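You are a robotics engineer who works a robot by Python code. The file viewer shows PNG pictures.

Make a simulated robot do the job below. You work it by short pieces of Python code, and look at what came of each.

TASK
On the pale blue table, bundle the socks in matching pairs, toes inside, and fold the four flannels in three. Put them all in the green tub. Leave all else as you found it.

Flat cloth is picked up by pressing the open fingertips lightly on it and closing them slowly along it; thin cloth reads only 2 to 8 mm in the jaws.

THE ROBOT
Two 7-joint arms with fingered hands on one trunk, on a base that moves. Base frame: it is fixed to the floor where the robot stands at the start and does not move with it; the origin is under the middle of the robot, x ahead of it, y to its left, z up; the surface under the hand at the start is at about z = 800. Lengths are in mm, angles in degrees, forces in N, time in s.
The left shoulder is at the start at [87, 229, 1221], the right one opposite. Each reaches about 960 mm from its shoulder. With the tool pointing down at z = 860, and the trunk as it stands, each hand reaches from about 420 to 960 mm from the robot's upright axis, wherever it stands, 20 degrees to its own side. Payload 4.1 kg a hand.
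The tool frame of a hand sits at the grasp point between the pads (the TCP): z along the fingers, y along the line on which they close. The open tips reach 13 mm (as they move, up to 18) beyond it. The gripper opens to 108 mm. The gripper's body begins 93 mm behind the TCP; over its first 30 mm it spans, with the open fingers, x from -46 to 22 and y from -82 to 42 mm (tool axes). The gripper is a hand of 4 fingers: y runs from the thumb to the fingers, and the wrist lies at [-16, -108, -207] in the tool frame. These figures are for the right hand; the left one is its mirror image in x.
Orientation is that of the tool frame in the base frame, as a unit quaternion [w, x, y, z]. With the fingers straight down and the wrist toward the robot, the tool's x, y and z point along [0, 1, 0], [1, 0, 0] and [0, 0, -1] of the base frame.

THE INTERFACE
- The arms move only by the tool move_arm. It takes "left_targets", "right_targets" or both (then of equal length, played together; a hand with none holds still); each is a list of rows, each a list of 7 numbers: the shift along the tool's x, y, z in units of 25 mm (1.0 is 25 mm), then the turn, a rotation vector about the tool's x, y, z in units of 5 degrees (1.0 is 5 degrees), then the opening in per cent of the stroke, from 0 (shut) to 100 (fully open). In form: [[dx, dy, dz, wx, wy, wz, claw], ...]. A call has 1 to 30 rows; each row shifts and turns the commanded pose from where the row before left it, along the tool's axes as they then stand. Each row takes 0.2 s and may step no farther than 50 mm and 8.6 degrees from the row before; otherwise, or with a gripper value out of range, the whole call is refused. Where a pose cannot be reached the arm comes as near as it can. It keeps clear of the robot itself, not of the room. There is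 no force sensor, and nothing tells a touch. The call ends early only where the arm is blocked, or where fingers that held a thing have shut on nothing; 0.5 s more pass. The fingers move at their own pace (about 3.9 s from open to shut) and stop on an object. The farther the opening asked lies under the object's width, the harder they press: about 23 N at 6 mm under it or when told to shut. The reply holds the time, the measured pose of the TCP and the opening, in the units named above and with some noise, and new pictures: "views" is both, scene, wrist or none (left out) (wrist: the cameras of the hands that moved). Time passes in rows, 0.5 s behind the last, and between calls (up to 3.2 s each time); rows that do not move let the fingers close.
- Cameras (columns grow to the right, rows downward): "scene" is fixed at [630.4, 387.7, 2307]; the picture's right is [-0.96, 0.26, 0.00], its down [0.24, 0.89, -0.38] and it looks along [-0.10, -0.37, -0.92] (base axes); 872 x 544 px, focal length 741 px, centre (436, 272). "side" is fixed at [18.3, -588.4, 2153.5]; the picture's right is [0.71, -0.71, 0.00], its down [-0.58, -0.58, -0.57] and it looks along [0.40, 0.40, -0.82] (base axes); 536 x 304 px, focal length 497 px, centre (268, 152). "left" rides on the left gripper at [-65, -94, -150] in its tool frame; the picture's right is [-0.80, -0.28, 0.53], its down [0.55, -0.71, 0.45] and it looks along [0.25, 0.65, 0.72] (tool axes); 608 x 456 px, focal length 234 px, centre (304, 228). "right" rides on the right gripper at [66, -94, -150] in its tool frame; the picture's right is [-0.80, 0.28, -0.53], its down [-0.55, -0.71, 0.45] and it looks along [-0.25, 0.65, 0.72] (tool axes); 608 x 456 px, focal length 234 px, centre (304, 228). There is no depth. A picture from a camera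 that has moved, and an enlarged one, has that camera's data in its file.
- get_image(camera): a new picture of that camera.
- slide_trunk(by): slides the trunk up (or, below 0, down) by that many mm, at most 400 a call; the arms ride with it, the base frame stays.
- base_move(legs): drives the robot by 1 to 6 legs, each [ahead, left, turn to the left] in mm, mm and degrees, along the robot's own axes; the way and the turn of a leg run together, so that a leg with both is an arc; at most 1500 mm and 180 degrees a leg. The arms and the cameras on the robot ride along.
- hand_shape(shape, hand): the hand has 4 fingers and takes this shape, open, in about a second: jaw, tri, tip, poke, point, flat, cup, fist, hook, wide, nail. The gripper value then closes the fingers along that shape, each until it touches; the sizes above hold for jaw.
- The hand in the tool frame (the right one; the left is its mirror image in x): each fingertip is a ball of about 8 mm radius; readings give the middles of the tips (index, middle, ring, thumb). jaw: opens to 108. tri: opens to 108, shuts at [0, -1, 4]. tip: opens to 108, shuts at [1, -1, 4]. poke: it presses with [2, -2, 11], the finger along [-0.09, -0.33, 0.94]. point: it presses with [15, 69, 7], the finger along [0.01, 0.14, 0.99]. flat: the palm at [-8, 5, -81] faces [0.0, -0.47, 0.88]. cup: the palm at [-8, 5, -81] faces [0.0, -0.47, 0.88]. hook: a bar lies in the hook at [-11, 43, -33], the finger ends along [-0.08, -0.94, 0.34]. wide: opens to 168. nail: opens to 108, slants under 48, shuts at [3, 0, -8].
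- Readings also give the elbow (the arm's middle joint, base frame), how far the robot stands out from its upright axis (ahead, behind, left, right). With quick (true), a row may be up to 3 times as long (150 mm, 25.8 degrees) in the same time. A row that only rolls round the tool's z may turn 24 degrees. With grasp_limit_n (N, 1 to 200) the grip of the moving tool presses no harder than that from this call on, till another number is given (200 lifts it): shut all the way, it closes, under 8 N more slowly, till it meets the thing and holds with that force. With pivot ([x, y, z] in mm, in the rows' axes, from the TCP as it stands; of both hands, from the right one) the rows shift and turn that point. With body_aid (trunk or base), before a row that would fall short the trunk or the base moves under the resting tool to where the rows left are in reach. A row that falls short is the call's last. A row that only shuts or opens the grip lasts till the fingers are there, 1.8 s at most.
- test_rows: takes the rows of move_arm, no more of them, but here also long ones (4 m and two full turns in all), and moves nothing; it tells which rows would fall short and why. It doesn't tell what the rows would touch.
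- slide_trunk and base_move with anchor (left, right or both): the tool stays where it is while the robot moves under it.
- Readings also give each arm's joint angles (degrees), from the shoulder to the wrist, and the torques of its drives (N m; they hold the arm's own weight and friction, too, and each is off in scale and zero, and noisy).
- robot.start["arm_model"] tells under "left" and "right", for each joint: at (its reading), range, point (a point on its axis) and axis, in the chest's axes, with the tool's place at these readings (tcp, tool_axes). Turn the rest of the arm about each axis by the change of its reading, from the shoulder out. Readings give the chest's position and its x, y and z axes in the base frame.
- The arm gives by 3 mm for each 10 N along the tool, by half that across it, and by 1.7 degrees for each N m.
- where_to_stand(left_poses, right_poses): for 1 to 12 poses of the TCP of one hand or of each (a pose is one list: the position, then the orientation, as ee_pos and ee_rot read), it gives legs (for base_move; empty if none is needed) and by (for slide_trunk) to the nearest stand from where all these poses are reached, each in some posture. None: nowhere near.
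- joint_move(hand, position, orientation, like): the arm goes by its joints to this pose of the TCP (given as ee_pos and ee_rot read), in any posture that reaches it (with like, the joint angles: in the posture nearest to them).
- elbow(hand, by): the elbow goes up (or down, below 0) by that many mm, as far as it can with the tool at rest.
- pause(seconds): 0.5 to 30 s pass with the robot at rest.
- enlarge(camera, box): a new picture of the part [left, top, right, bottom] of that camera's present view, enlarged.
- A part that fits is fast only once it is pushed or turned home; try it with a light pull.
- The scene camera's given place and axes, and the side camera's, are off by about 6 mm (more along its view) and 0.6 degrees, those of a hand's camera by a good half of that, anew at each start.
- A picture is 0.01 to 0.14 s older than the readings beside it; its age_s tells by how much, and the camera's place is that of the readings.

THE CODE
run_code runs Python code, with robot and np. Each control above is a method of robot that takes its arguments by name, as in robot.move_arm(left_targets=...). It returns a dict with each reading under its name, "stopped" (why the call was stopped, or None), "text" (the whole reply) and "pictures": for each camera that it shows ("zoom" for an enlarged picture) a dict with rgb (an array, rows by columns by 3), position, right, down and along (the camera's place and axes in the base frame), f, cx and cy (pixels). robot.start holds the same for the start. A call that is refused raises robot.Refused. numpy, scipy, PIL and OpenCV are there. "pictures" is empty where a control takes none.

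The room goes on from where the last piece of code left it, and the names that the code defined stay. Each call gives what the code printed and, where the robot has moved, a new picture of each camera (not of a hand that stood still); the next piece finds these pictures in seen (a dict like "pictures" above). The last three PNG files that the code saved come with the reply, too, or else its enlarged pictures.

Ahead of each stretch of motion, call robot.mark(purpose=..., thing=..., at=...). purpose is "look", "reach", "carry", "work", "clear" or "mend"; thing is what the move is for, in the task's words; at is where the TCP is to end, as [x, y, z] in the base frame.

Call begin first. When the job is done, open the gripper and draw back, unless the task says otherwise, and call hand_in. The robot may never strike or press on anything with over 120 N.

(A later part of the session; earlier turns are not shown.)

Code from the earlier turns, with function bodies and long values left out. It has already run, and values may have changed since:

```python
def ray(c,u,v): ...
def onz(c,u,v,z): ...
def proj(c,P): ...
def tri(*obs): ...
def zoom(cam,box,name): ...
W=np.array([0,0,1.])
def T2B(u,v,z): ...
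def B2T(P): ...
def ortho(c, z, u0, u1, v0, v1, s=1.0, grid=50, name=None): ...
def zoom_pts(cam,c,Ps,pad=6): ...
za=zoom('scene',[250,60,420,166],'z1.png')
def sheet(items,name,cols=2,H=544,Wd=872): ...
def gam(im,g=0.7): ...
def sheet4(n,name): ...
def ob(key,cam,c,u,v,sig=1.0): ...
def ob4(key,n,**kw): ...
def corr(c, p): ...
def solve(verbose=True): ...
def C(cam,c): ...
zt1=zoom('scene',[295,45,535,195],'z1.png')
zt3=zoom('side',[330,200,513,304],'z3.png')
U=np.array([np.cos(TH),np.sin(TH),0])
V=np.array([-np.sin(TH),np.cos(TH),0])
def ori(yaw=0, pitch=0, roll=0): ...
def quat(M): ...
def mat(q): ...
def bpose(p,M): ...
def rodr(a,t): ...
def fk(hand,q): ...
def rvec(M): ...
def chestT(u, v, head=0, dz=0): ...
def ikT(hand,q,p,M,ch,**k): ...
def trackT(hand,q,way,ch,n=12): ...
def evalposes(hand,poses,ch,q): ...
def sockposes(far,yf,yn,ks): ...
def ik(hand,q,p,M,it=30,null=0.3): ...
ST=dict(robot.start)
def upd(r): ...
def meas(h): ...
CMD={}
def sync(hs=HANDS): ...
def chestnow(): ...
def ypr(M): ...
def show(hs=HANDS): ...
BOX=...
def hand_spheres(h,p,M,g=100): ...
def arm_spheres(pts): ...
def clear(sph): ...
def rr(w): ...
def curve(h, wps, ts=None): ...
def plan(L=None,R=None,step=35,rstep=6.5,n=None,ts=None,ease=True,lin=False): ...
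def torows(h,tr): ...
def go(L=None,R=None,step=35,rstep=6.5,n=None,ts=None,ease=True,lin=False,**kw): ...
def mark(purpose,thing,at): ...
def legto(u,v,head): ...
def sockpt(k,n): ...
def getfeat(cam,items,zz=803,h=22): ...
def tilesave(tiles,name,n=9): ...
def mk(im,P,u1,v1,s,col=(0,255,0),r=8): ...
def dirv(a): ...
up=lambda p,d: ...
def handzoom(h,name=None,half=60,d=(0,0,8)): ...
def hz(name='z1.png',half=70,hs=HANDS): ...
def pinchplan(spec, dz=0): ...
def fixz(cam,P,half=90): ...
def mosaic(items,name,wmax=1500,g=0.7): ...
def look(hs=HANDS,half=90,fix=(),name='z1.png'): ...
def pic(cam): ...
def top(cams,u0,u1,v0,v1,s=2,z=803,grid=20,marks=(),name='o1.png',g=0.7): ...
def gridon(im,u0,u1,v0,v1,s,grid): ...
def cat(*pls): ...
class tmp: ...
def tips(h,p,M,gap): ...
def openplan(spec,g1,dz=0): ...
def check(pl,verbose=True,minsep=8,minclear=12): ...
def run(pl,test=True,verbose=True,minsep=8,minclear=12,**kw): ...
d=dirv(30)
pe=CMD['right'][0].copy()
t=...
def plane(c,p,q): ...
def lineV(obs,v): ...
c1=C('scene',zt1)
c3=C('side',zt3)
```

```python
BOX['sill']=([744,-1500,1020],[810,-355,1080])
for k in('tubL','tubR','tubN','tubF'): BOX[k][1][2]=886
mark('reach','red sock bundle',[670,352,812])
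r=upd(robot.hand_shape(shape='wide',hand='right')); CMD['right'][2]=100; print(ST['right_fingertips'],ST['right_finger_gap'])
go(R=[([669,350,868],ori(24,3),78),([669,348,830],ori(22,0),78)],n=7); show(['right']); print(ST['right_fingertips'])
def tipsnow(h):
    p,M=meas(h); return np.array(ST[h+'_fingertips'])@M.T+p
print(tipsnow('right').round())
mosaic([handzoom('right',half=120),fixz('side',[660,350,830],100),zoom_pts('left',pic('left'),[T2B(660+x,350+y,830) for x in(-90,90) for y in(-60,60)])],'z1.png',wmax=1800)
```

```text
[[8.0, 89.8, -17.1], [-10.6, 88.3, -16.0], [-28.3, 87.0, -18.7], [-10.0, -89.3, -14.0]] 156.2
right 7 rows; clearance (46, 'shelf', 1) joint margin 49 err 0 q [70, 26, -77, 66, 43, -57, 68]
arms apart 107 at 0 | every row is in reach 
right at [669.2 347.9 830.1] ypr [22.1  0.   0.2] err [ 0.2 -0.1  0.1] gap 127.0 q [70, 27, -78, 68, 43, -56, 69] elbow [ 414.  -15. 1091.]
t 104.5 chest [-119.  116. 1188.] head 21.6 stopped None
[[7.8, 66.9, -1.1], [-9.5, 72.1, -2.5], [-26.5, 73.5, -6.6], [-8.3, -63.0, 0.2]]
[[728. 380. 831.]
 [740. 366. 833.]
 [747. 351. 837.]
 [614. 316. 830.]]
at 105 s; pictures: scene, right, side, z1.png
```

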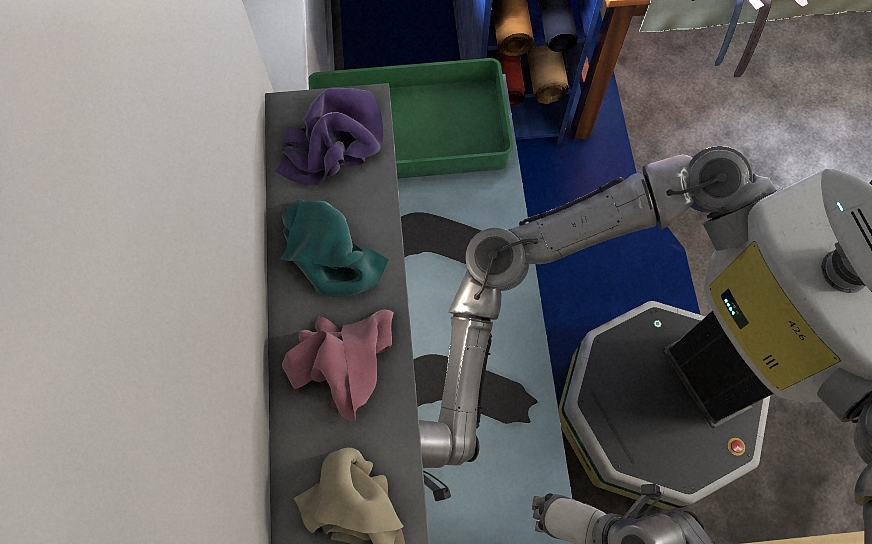

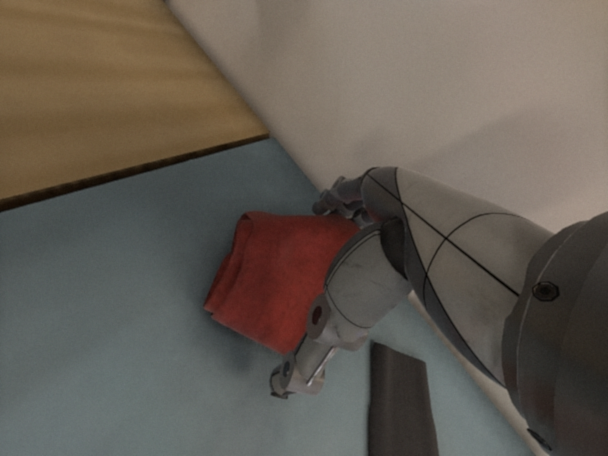

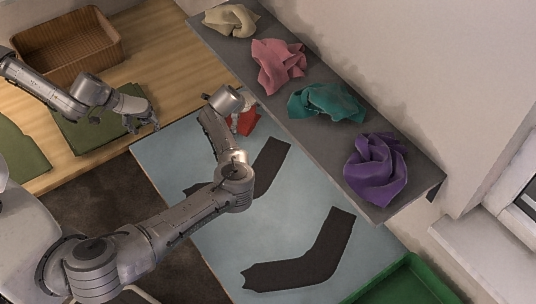

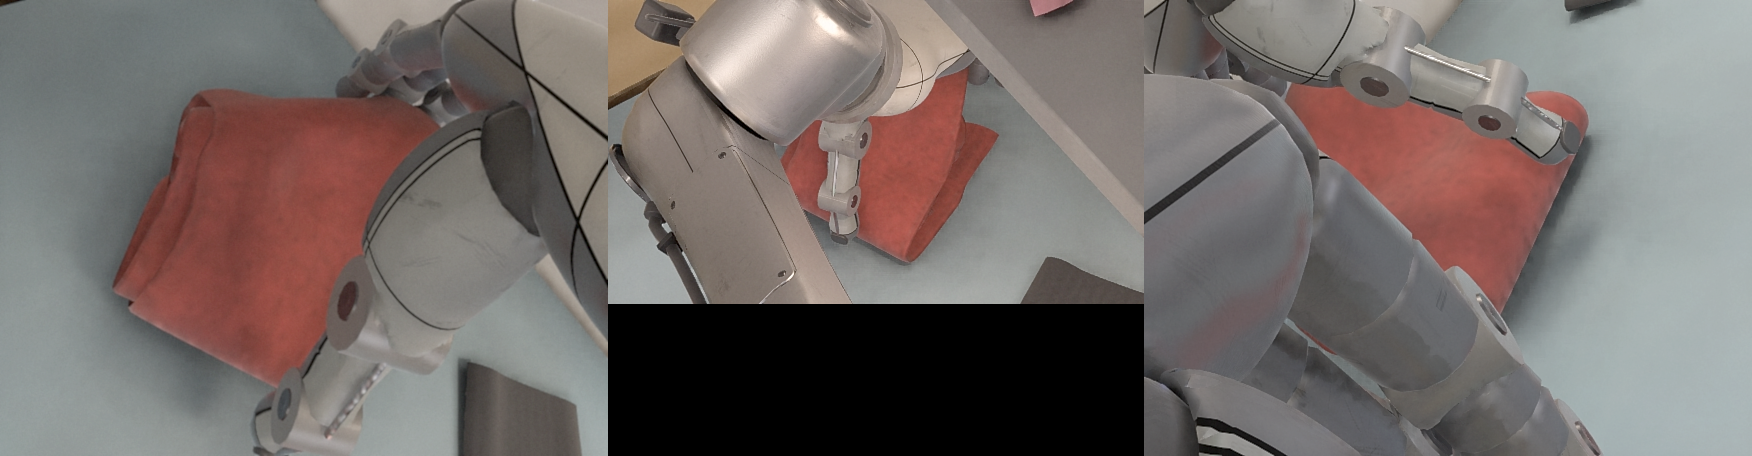

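```python
with tmp() as t:
    t.add(plan(R=[([667,353,809.5],)],n=4))
    t.add({'right':[(np.array([667,353,z]),ori(22),g) for z,g in zip([810,811,812,812.3,812.3,812.3,812.3,812.3,812.3,812.3,812.3,812.3],np.linspace(74,33,12))]})
run(t.pl); show(['right']); print(tipsnow('right').round())
mosaic([handzoom('right',half=110),fixz('side',[660,350,830],100),zoom_pts('left',pic('left'),[T2B(660+x,350+y,830) for x in(-90,90) for y in(-60,60)])],'z1.png',wmax=1800)
```

```text
right 16 rows; clearance (34, 'table', 3) joint margin 47 err 0 q [68, 24, -77, 64, 41, -56, 68]
arms apart 114 at 7 | every row is in reach 
right at [667.5 353.4 813.3] ypr [22.1  0.   0.2] err [0.5 0.4 1. ] gap 101.8 q [69, 25, -79, 65, 42, -55, 69] elbow [ 409.   -6. 1081.]
t 109.9 chest [-119.  116. 1188.] head 21.6 stopped None
[[708. 378. 806.]
 [723. 366. 809.]
 [728. 348. 813.]
 [629. 333. 808.]]
at 110 s; pictures: scene, right, side, z1.png
```

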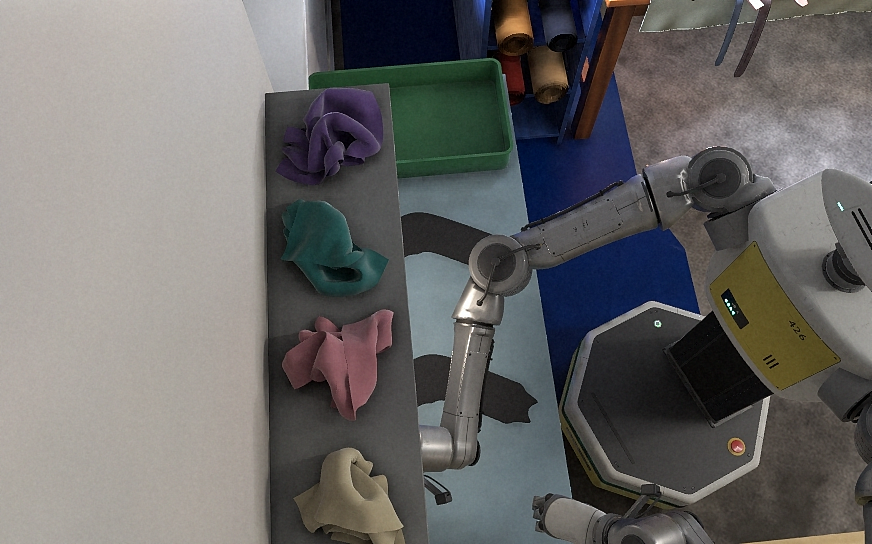

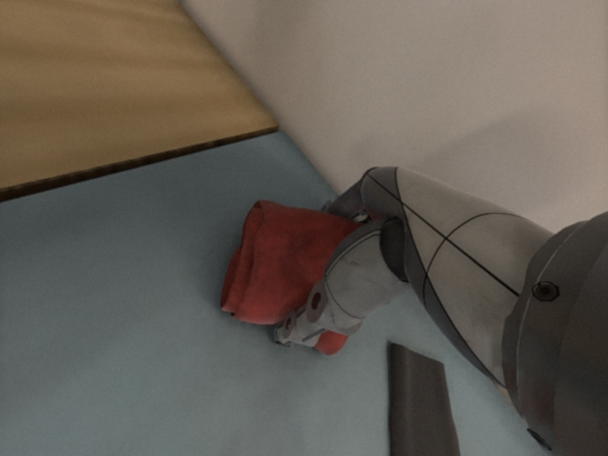

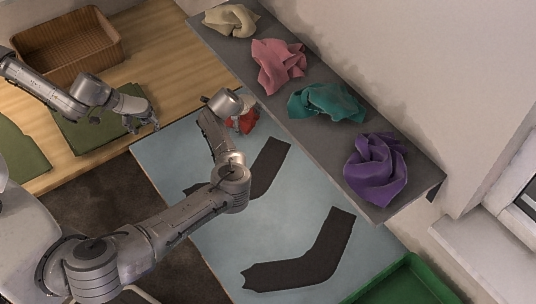

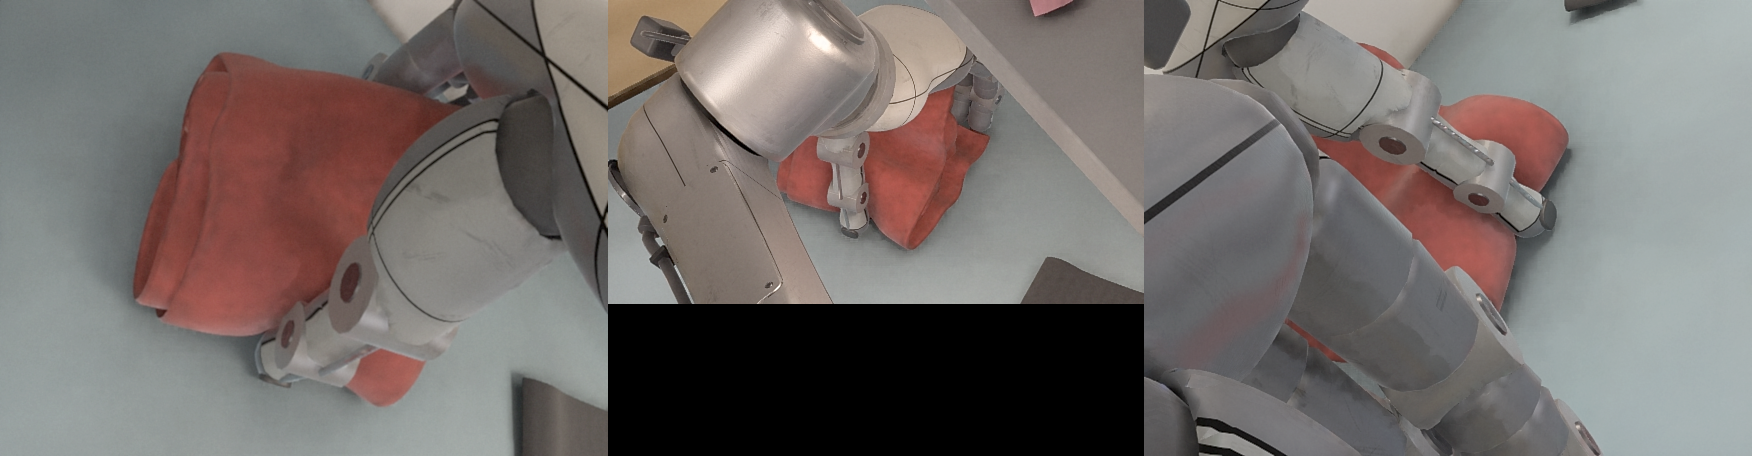

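```python
run({'right':[(np.array([667,353,z]),ori(22),33) for z in [813.5,815,816,816,816,816,816,816]]},verbose=False); show(['right']); print(tipsnow('right').round())
mosaic([handzoom('right',half=110),fixz('side',[660,350,830],100),zoom_pts('left',pic('left'),[T2B(660+x,350+y,830) for x in(-90,90) for y in(-60,60)])],'z1.png',wmax=1800)
```

```text
right at [668.  353.3 816.2] ypr [22.1  0.   0.2] err [1.  0.3 0.2] gap 43.9 q [69, 26, -78, 65, 42, -55, 69] elbow [ 410.   -7. 1082.]
t 112.0 chest [-119.  116. 1188.] head 21.6 stopped None
[[692. 371. 813.]
 [701. 356. 811.]
 [704. 337. 816.]
 [644. 342. 814.]]
at 112 s; pictures: scene, right, side, z1.png
```

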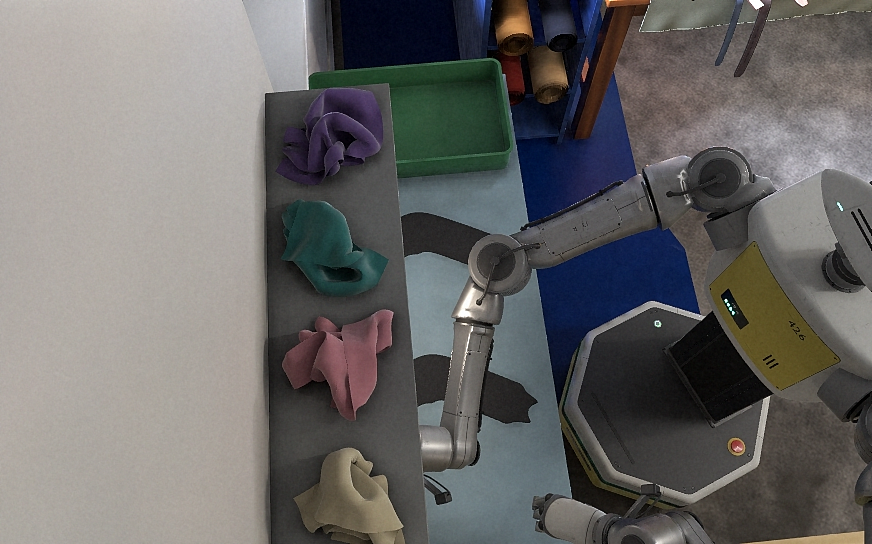

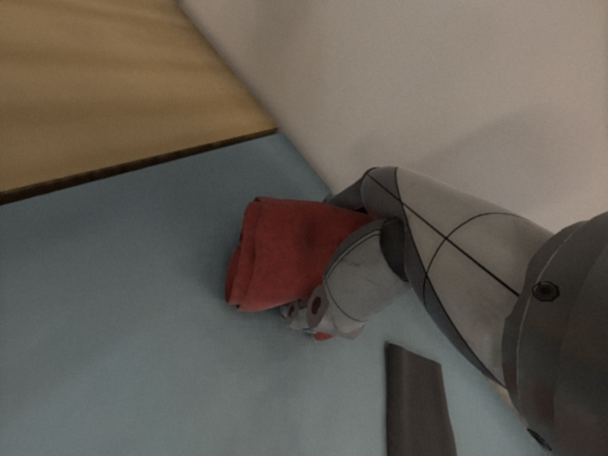

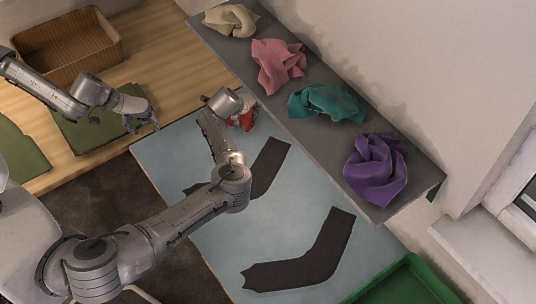

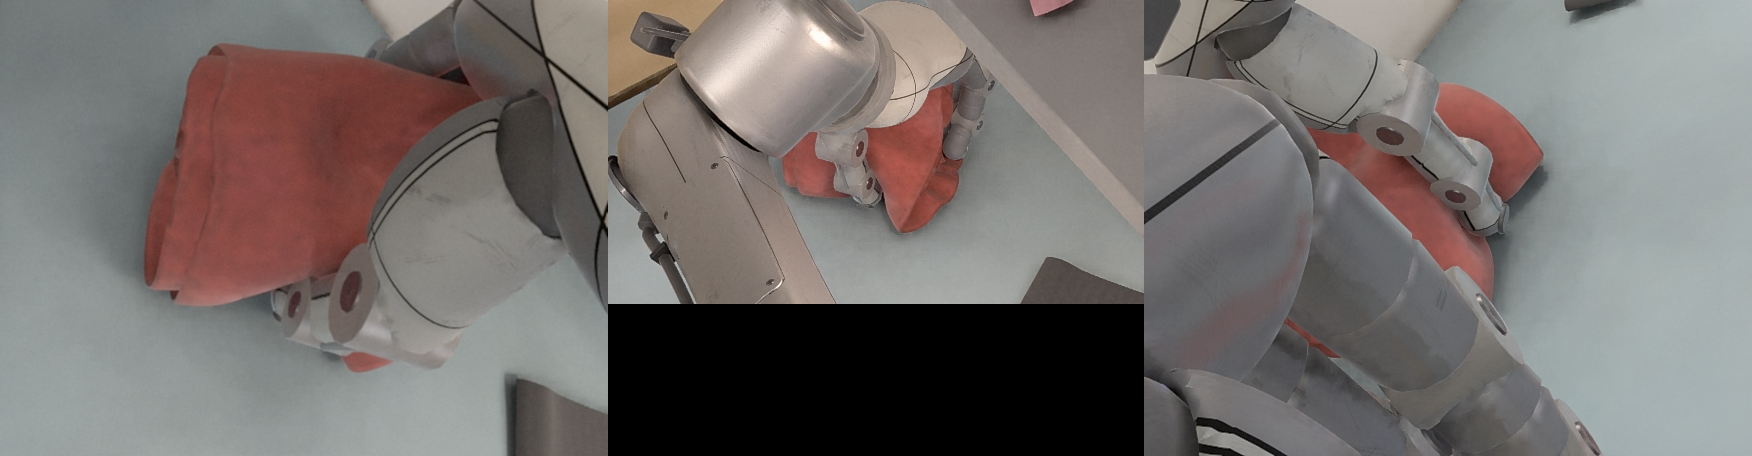

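```python
mark('carry','red sock bundle',[695,-410,830])
go(R=[([664,351,845],ori(22,3)),([655,345,880],ori(22,10))],step=16); show(['right'])
mosaic([handzoom('right',half=110),fixz('side',[660,350,870],100),zoom_pts('left',pic('left'),[T2B(655+x,350+y,870) for x in(-90,90) for y in(-60,60)])],'z1.png',wmax=1800)
```

```text
right 6 rows; clearance (47, 'table', 0) joint margin 48 err 0 q [68, 32, -77, 81, 29, -62, 79]
arms apart 91 at 5 | every row is in reach 
right at [655.4 345.6 880.5] ypr [22.1 10.   0.1] err [0.4 0.6 0.5] gap 45.1 q [68, 33, -77, 82, 29, -61, 80] elbow [ 420.  -55. 1096.]
t 113.9 chest [-119.  116. 1189.] head 21.6 stopped None
at 114 s; pictures: scene, right, side, z1.png
```

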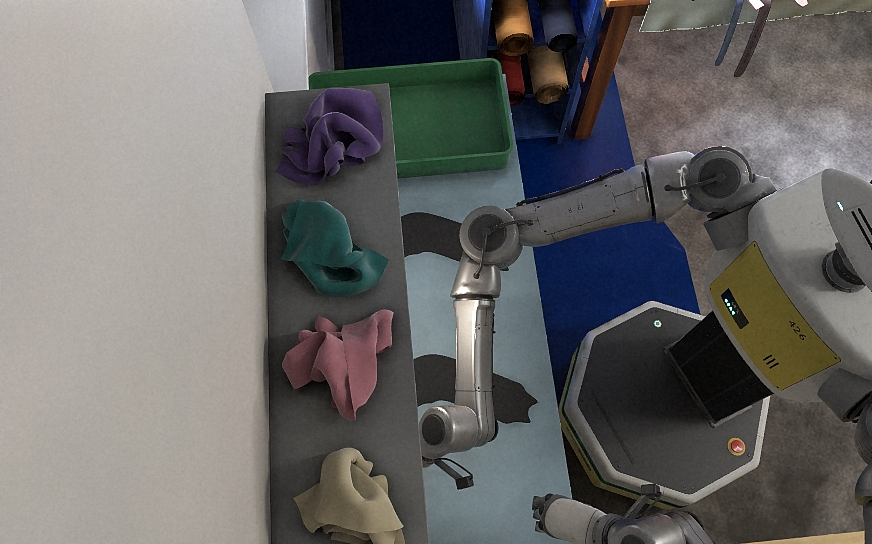

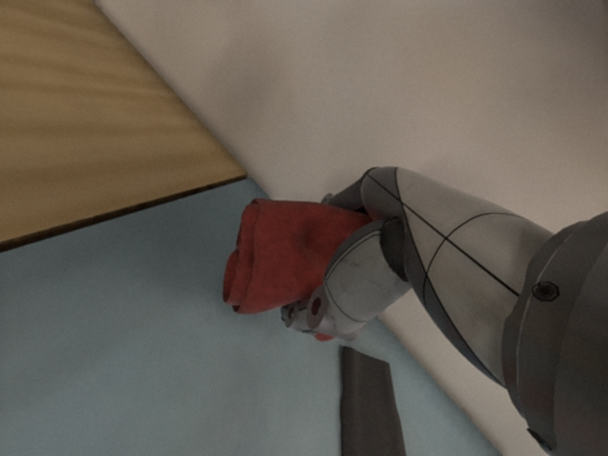

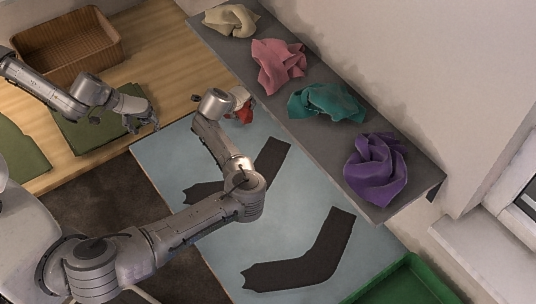

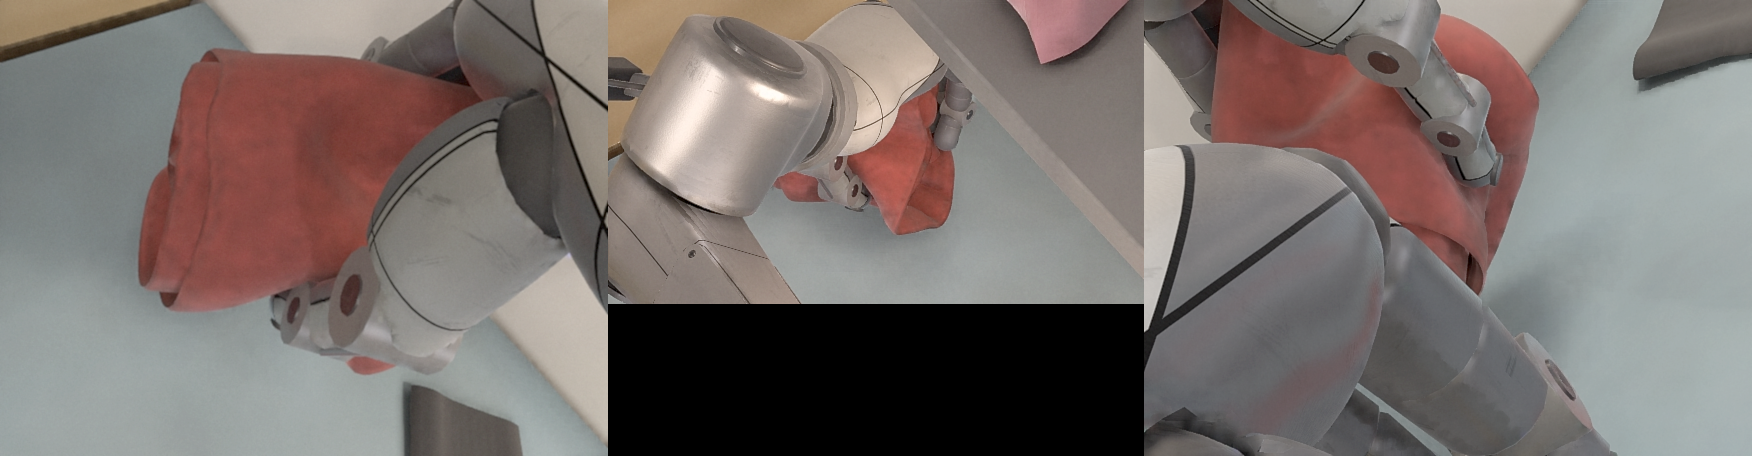

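```python
def base(u,v,head):
    r=upd(robot.base_move(legs=[legto(u,v,head)])); sync(); show()
    if r['stopped']: print(r['text'].split('\n')[-1]); raise RuntimeError(r['stopped'])
base(-120,-45,21)
pl=plan(R=[([640,40,915],ori(18,15)),([645,-250,945],ori(8,20)),([665,-470,940],ori(2,20)),([690,-520,895],ori(0,17))],step=42)
run(pl); show(['right'])
top(['right','scene','side'],560,800,-620,-320,s=1.8,z=805)
```

```text
left at [349.5 268.  920.2] ypr [-25.5   3.   -0.2] err [0. 0. 0.] gap 45.2 q [76, 67, -94, 132, 39, -40, 58] elbow [  24.  563. 1219.]
right at [654.6 191.3 879.5] ypr [21.6  9.8  0.1] err [0. 0. 0.] gap 45.1 q [68, 33, -77, 82, 29, -61, 80] elbow [ 416. -208. 1096.]
t 121.6 chest [-121.  -32. 1189.] head 21.2 stopped None
right 20 rows; clearance (37, 'sill', 17) joint margin 26 err 0 q [21, 95, -61, 81, 0, -7, 111]
arms apart 96 at 0 | every row is in reach 
right at [ 689.7 -520.4  894.6] ypr [-0.1 17.1  0. ] err [-0.3 -0.4 -0.4] gap 44.9 q [21, 94, -61, 79, -3, -6, 114] elbow [ 224. -573. 1205.]
t 126.3 chest [-123.  -36. 1189.] head 21.2 stopped None
at 127 s; pictures: scene, right, left, side, o1.png
```

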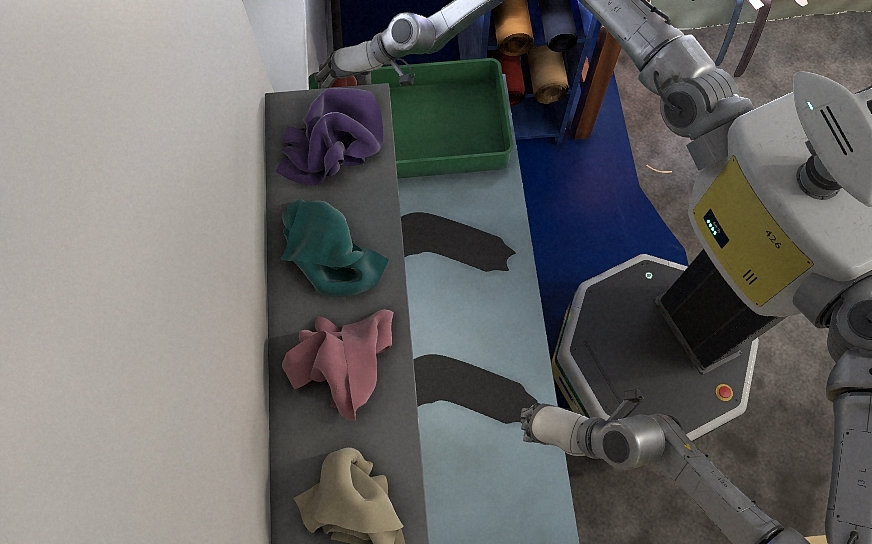

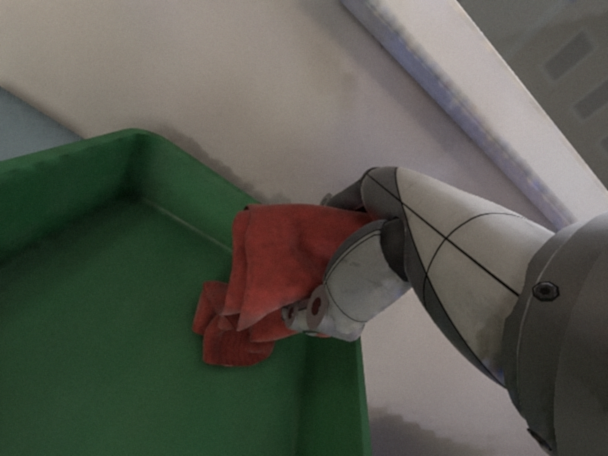

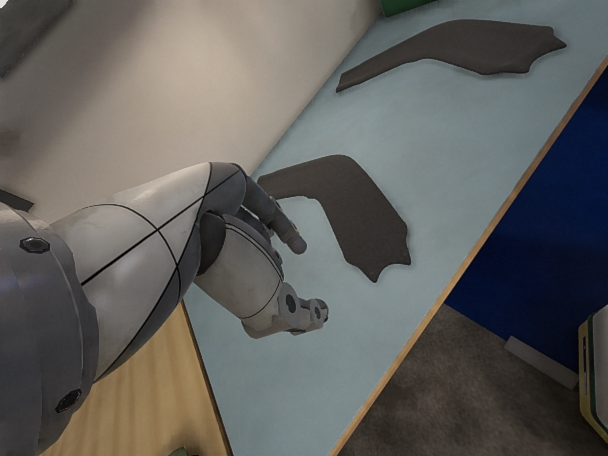

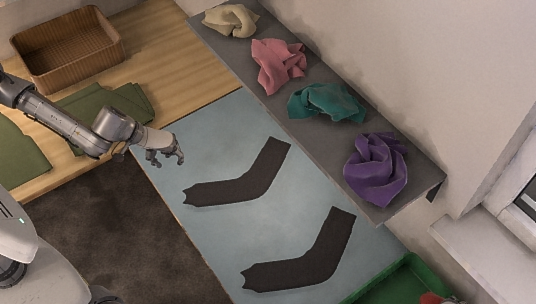

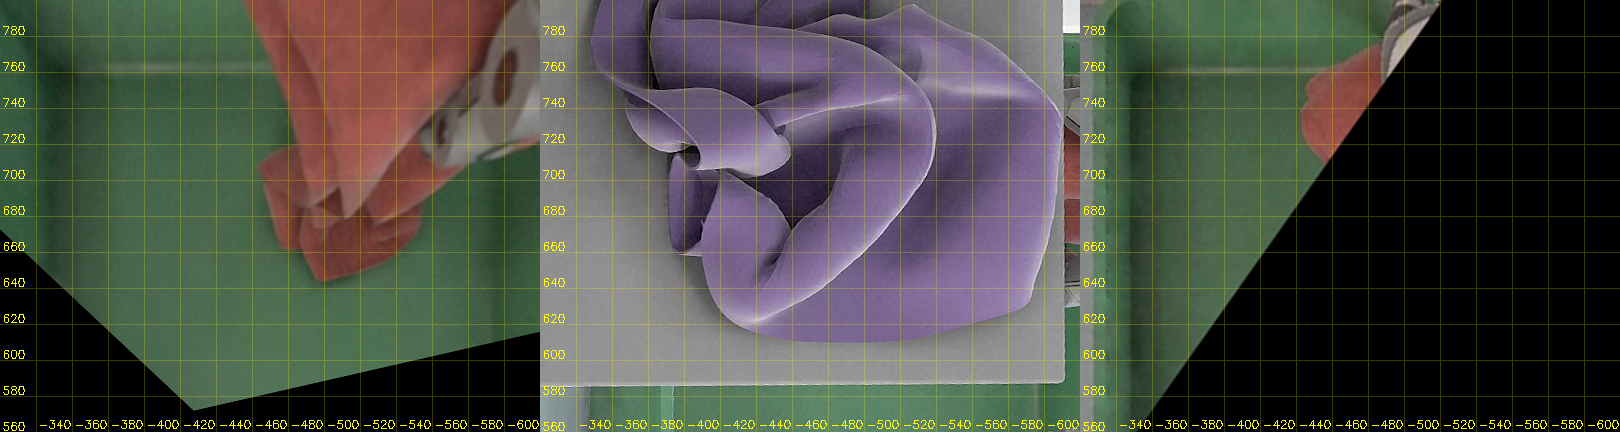

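```python
it=[handzoom('right',half=130,d=(10,-20,30)),zoom_pts('left',pic('left'),[T2B(680+x,-510+y,850) for x in(-90,90) for y in(-60,60)]),fixz('scene',[690,-520,870],110),fixz('side',[690,-500,850],110)]
mosaic(it,'z1.png',g=.6); print(tipsnow('right').round())
```

```text
[[ 720. -512.  899.]
 [ 721. -531.  901.]
 [ 714. -548.  901.]
 [ 663. -522.  884.]]
at 127 s; pictures: z1.png
```

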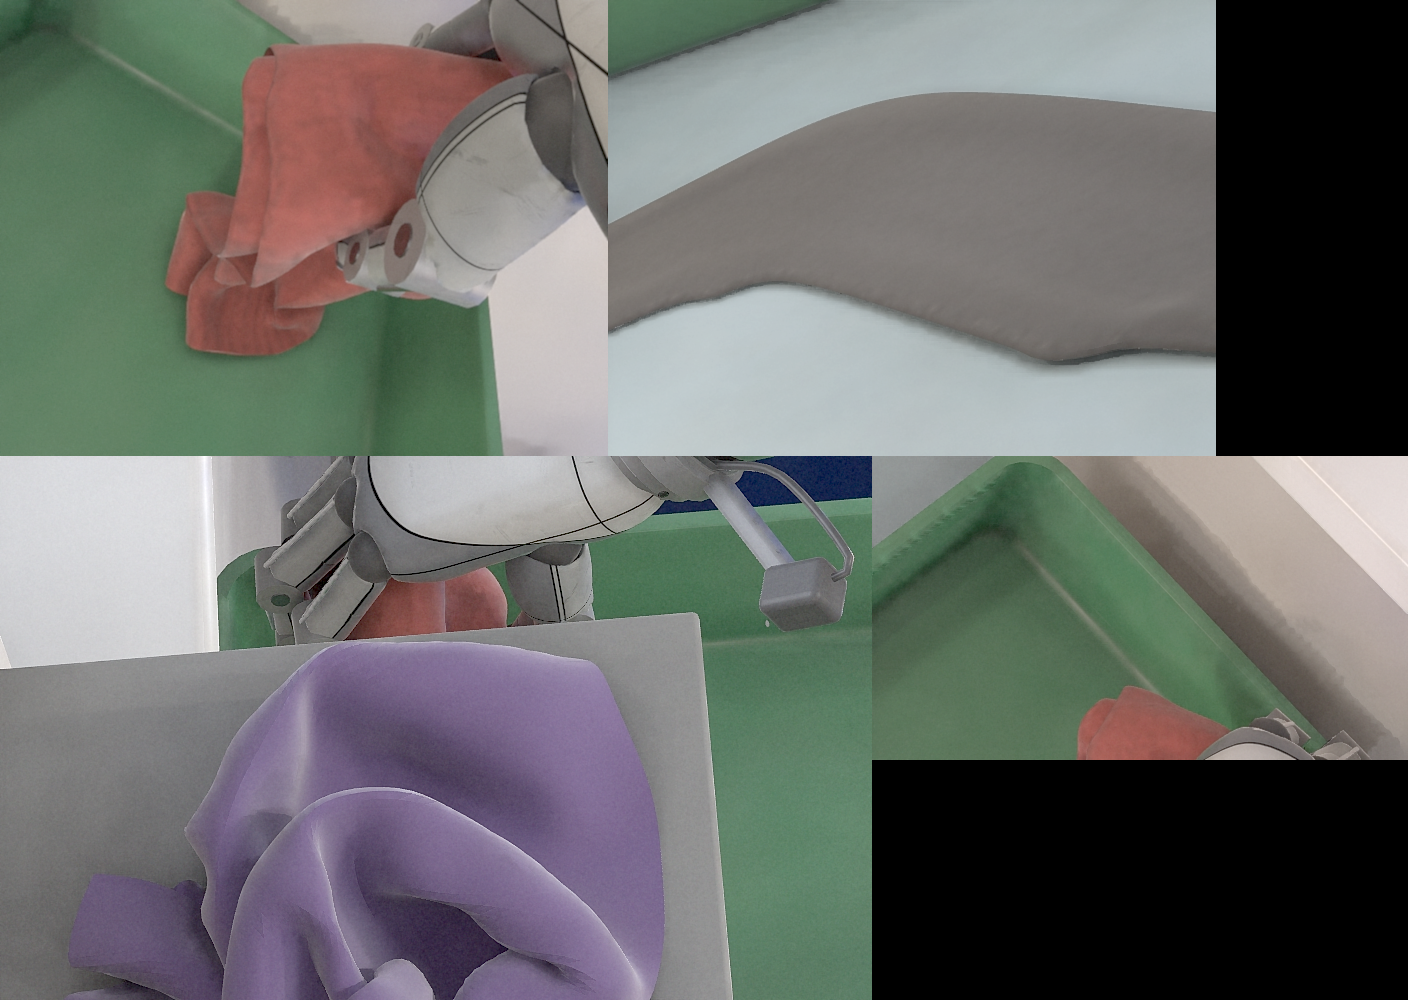

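```python
def onu(c,x,y,u):
    p,dd=ray(c,x,y); return B2T(p+dd*(u-p@U)/(dd@U))
c=pic('right'); print('sill lower edge',onu(c,400,58,746).round(),onu(c,520,190,746).round())
mark('carry','red sock bundle',[650,-522,832])
pl=plan(R=[([697,-521,922],ori(0,21)),([727,-522,924],ori(0,25)),([722,-522,897],ori(0,23))],step=16)
run(pl,minclear=8); show(['right'])
mosaic([handzoom('right',half=130,d=(10,-20,30)),fixz('side',[690,-500,850],110)],'z1.png',g=.6); top(['right'],560,800,-620,-400,s=2,z=805)
```

```text
sill lower edge [ 746. -481. 1043.] [ 746. -621. 1042.]
right 7 rows; clearance (11, 'sill', 3) joint margin 51 err 0 q [16, 88, -49, 74, -7, -7, 111]
arms apart 577 at 6 | every row is in reach 
right at [ 721.8 -522.5  896.8] ypr [-0.1 23.3  0.1] err [-0.2 -0.5 -0.2] gap 44.9 q [14, 87, -46, 72, -10, -6, 112] elbow [ 226. -571. 1157.]
t 128.4 chest [-122.  -35. 1189.] head 21.2 stopped None
at 129 s; pictures: scene, right, side, z1.png, o1.png
```

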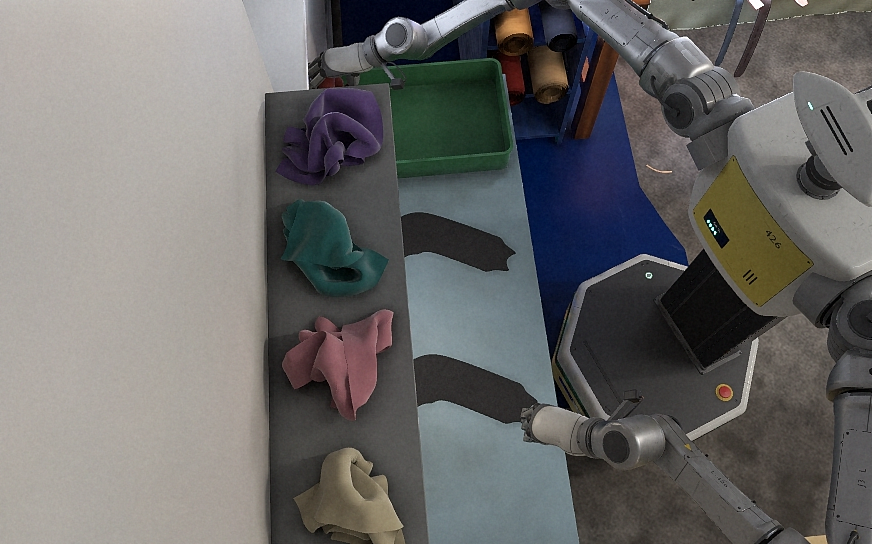

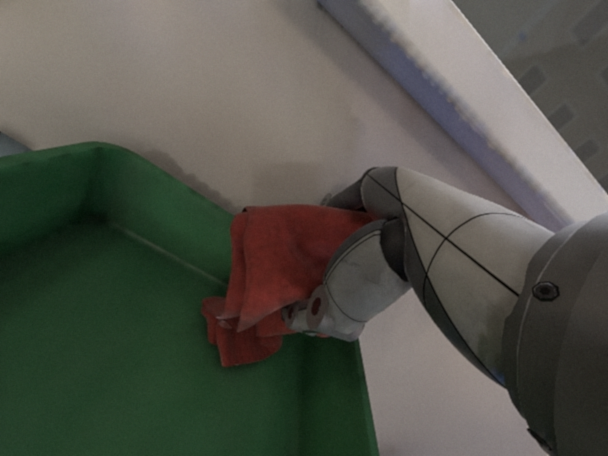

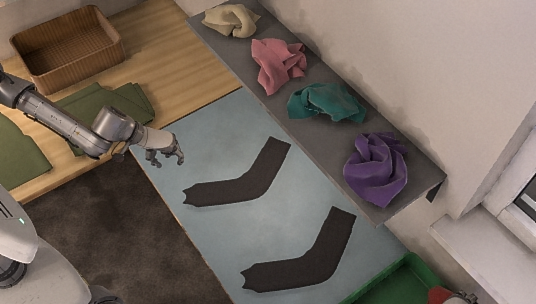

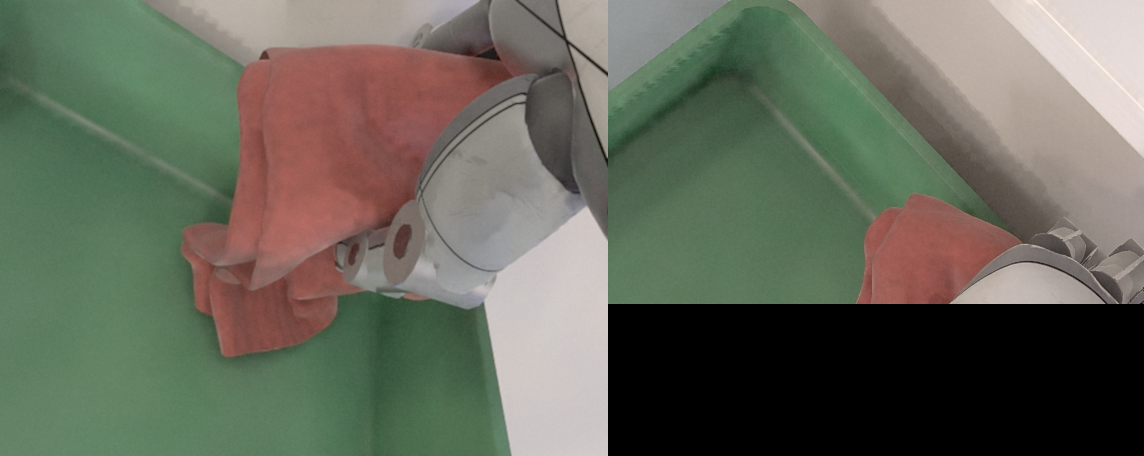

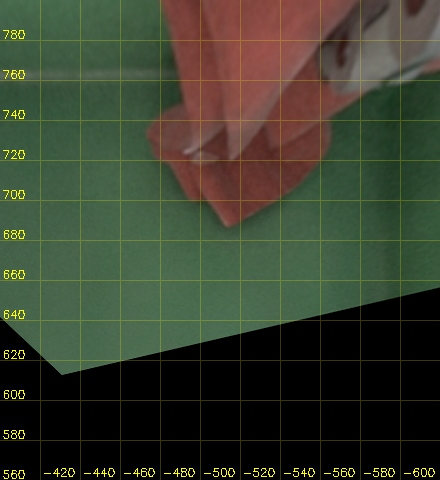

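```python
go(R=[([697,-522,878],ori(0,18)),([678,-522,853],ori(0,12)),([672,-522,829],ori(0,6))],step=14); show(['right'])
a=handzoom('right',half=130,d=(10,-20,30))
mark('clear','red sock bundle',[660,-522,930])
run({'right':[(np.array([672,-522,829])+np.array([-4,0,2])*s,ori(0,6),33+(66-33)*s) for s in np.linspace(.125,1,8)]+[(np.array([668,-522,831.]),ori(0,6),66)]*2},verbose=False); show(['right']); print(tipsnow('right').round())
mosaic([a,handzoom('right',half=130,d=(10,-20,10))],'z1.png',g=.6)
```

```text
right 8 rows; clearance (23, 'tubR', 6) joint margin 52 err 0 q [46, 92, -95, 79, 19, -5, 99]
arms apart 567 at 7 | every row is in reach 
right at [ 672.8 -522.   828. ] ypr [ 0.   5.9 -0.1] err [ 0.8 -0.  -1. ] gap 44.9 q [45, 92, -95, 76, 14, -2, 105] elbow [ 264. -548. 1210.]
t 131.3 chest [-122.  -35. 1189.] head 21.2 stopped None
right at [ 668.  -522.6  829.7] ypr [ 0.   5.9 -0.1] err [-0.  -0.6 -1.3] gap 106.1 q [44, 92, -94, 77, 13, -3, 105] elbow [ 259. -551. 1212.]
t 140.3 chest [-122.  -35. 1189.] head 21.2 stopped None
[[ 731. -513.  834.]
 [ 731. -532.  833.]
 [ 732. -551.  837.]
 [ 607. -530.  822.]]
at 140 s; pictures: scene, right, side, z1.png
```

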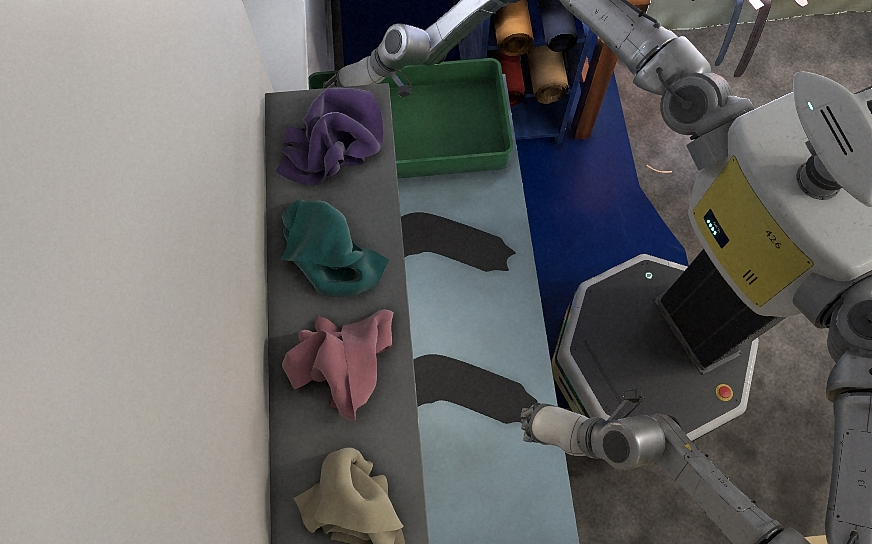

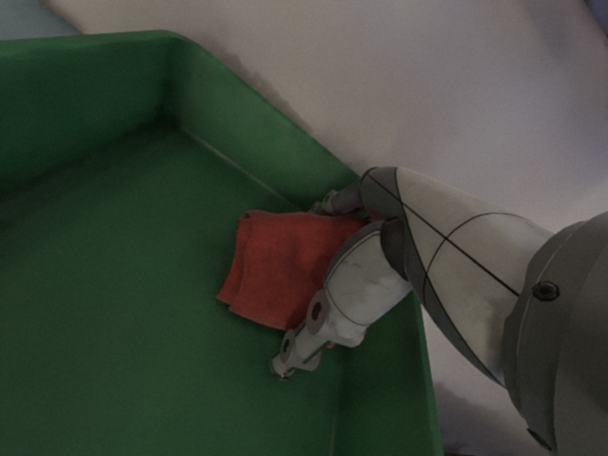

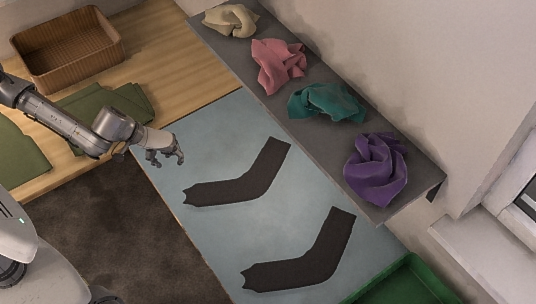

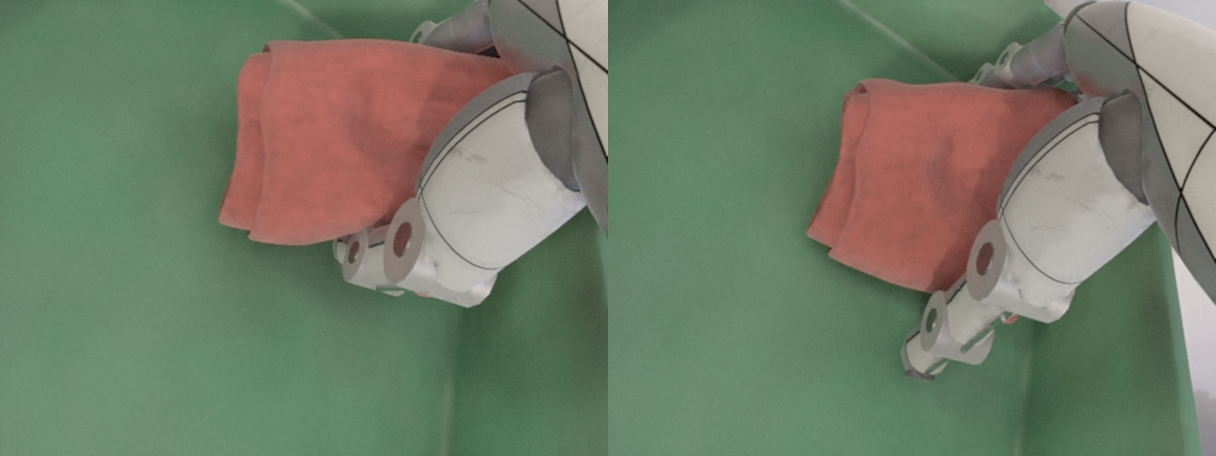

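```python
go(R=[([670,-522,870],ori(0,7)),([660,-515,925],ori(2,12)),([640,-470,950],ori(8,14))],step=28); show(['right'])
c=pic('right'); mosaic([zoom_pts('right',c,[T2B(680+x,-510+y,830) for x in(-70,70) for y in(-70,70)]),fixz('scene',[680,-520,840],90),fixz('side',[690,-480,830],80)],'z1.png',g=.6,wmax=2100)
top(['right'],560,800,-620,-400,s=2,z=830)
```

```text
right 7 rows; clearance (24, 'tubF', 0) joint margin 40 err 0 q [41, 107, -81, 96, 0, -6, 112]
arms apart 569 at 0 | every row is in reach 
right at [ 641.3 -469.8  949.3] ypr [ 7.8 13.9 -0.2] err [ 1.3  0.2 -0.7] gap 106.1 q [34, 106, -75, 94, -4, -4, 116] elbow [ 200. -574. 1281.]
t 142.2 chest [-122.  -35. 1189.] head 21.2 stopped None
at 142 s; pictures: scene, right, side, o1.png
```

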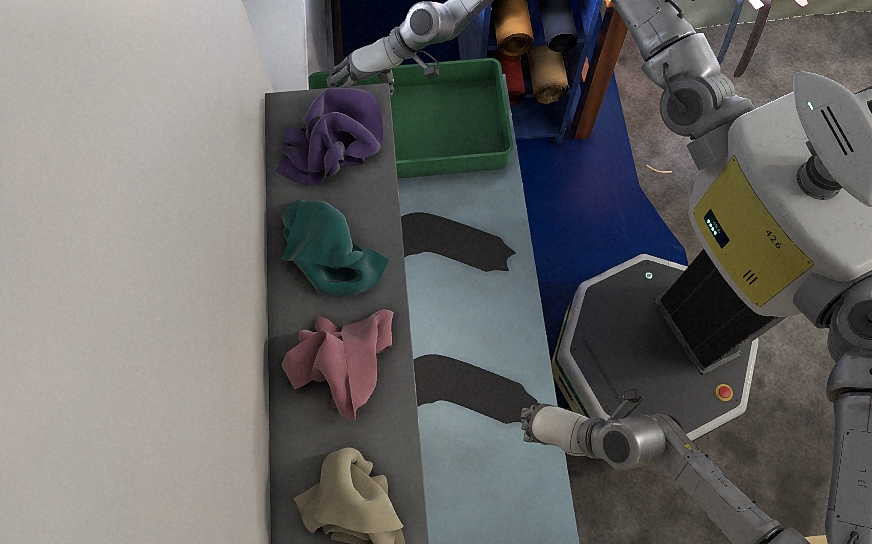

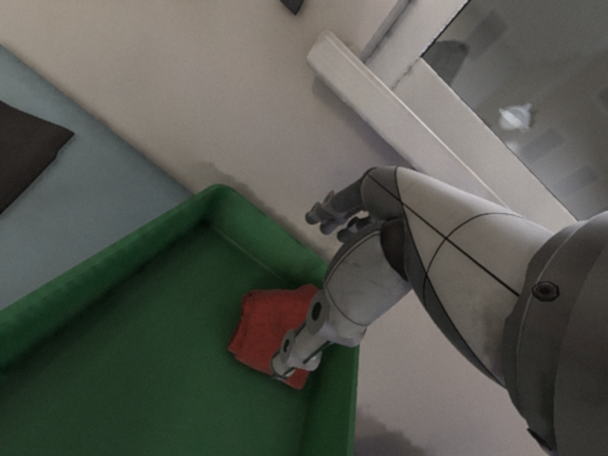

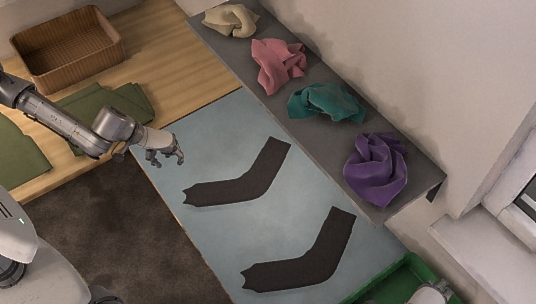

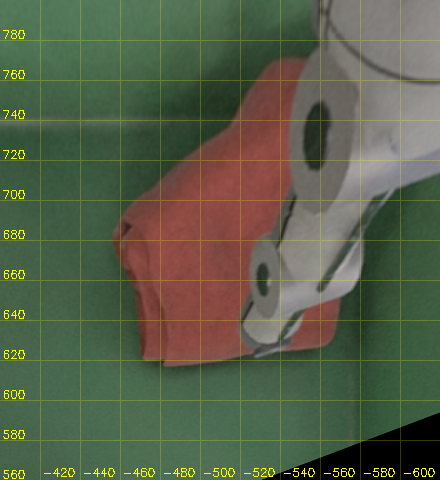

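```python
gL=np.array([391,-147.5,812.8]); gR=np.array([692,-137.5,812.8]); mark('reach','black sock',gL)
r=upd(robot.hand_shape(shape='tip',hand='right')); CMD['right'][2]=100
pl=plan(L=[([365,100,905],ori(-25,2),40),([385,-110,865],ori(-25,0),40),(up(gL,16),ori(-25),40)],
        R=[([650,-300,940],ori(18,14),42),([680,-160,865],ori(28,3),42),(up(gR,16),ori(30),42)],step=40)
run(pl); show()
top(['left','right','side'],320,770,-270,-60,s=1.8,marks=tips('left',gL,ori(-25),43)+tips('right',gR,ori(30),45))
```

```text
left 13 rows; clearance (54, 'table', 12) joint margin 12 err 0 q [76, 3, -93, 100, 32, -67, 81]
right 13 rows; clearance (30, 'shelf', 7) joint margin 34 err 0 q [69, 68, -98, 92, 51, -27, 60]
arms apart 110 at 10 | every row is in reach 
left at [ 391.2 -147.7  829.1] ypr [-24.9  -0.1   0.1] err [ 0.2 -0.2  0.3] gap 43.4 q [78, 2, -94, 99, 33, -66, 83] elbow [ 244.  238. 1091.]
right at [ 691.8 -138.1  829.2] ypr [29.8  0.2 -0. ] err [-0.2 -0.6  0.4] gap 44.9 q [71, 69, -102, 92, 49, -25, 63] elbow [ 383. -417. 1197.]
t 146.9 chest [-121.  -36. 1190.] head 21.2 stopped None
at 147 s; pictures: scene, right, left, side, o1.png
```

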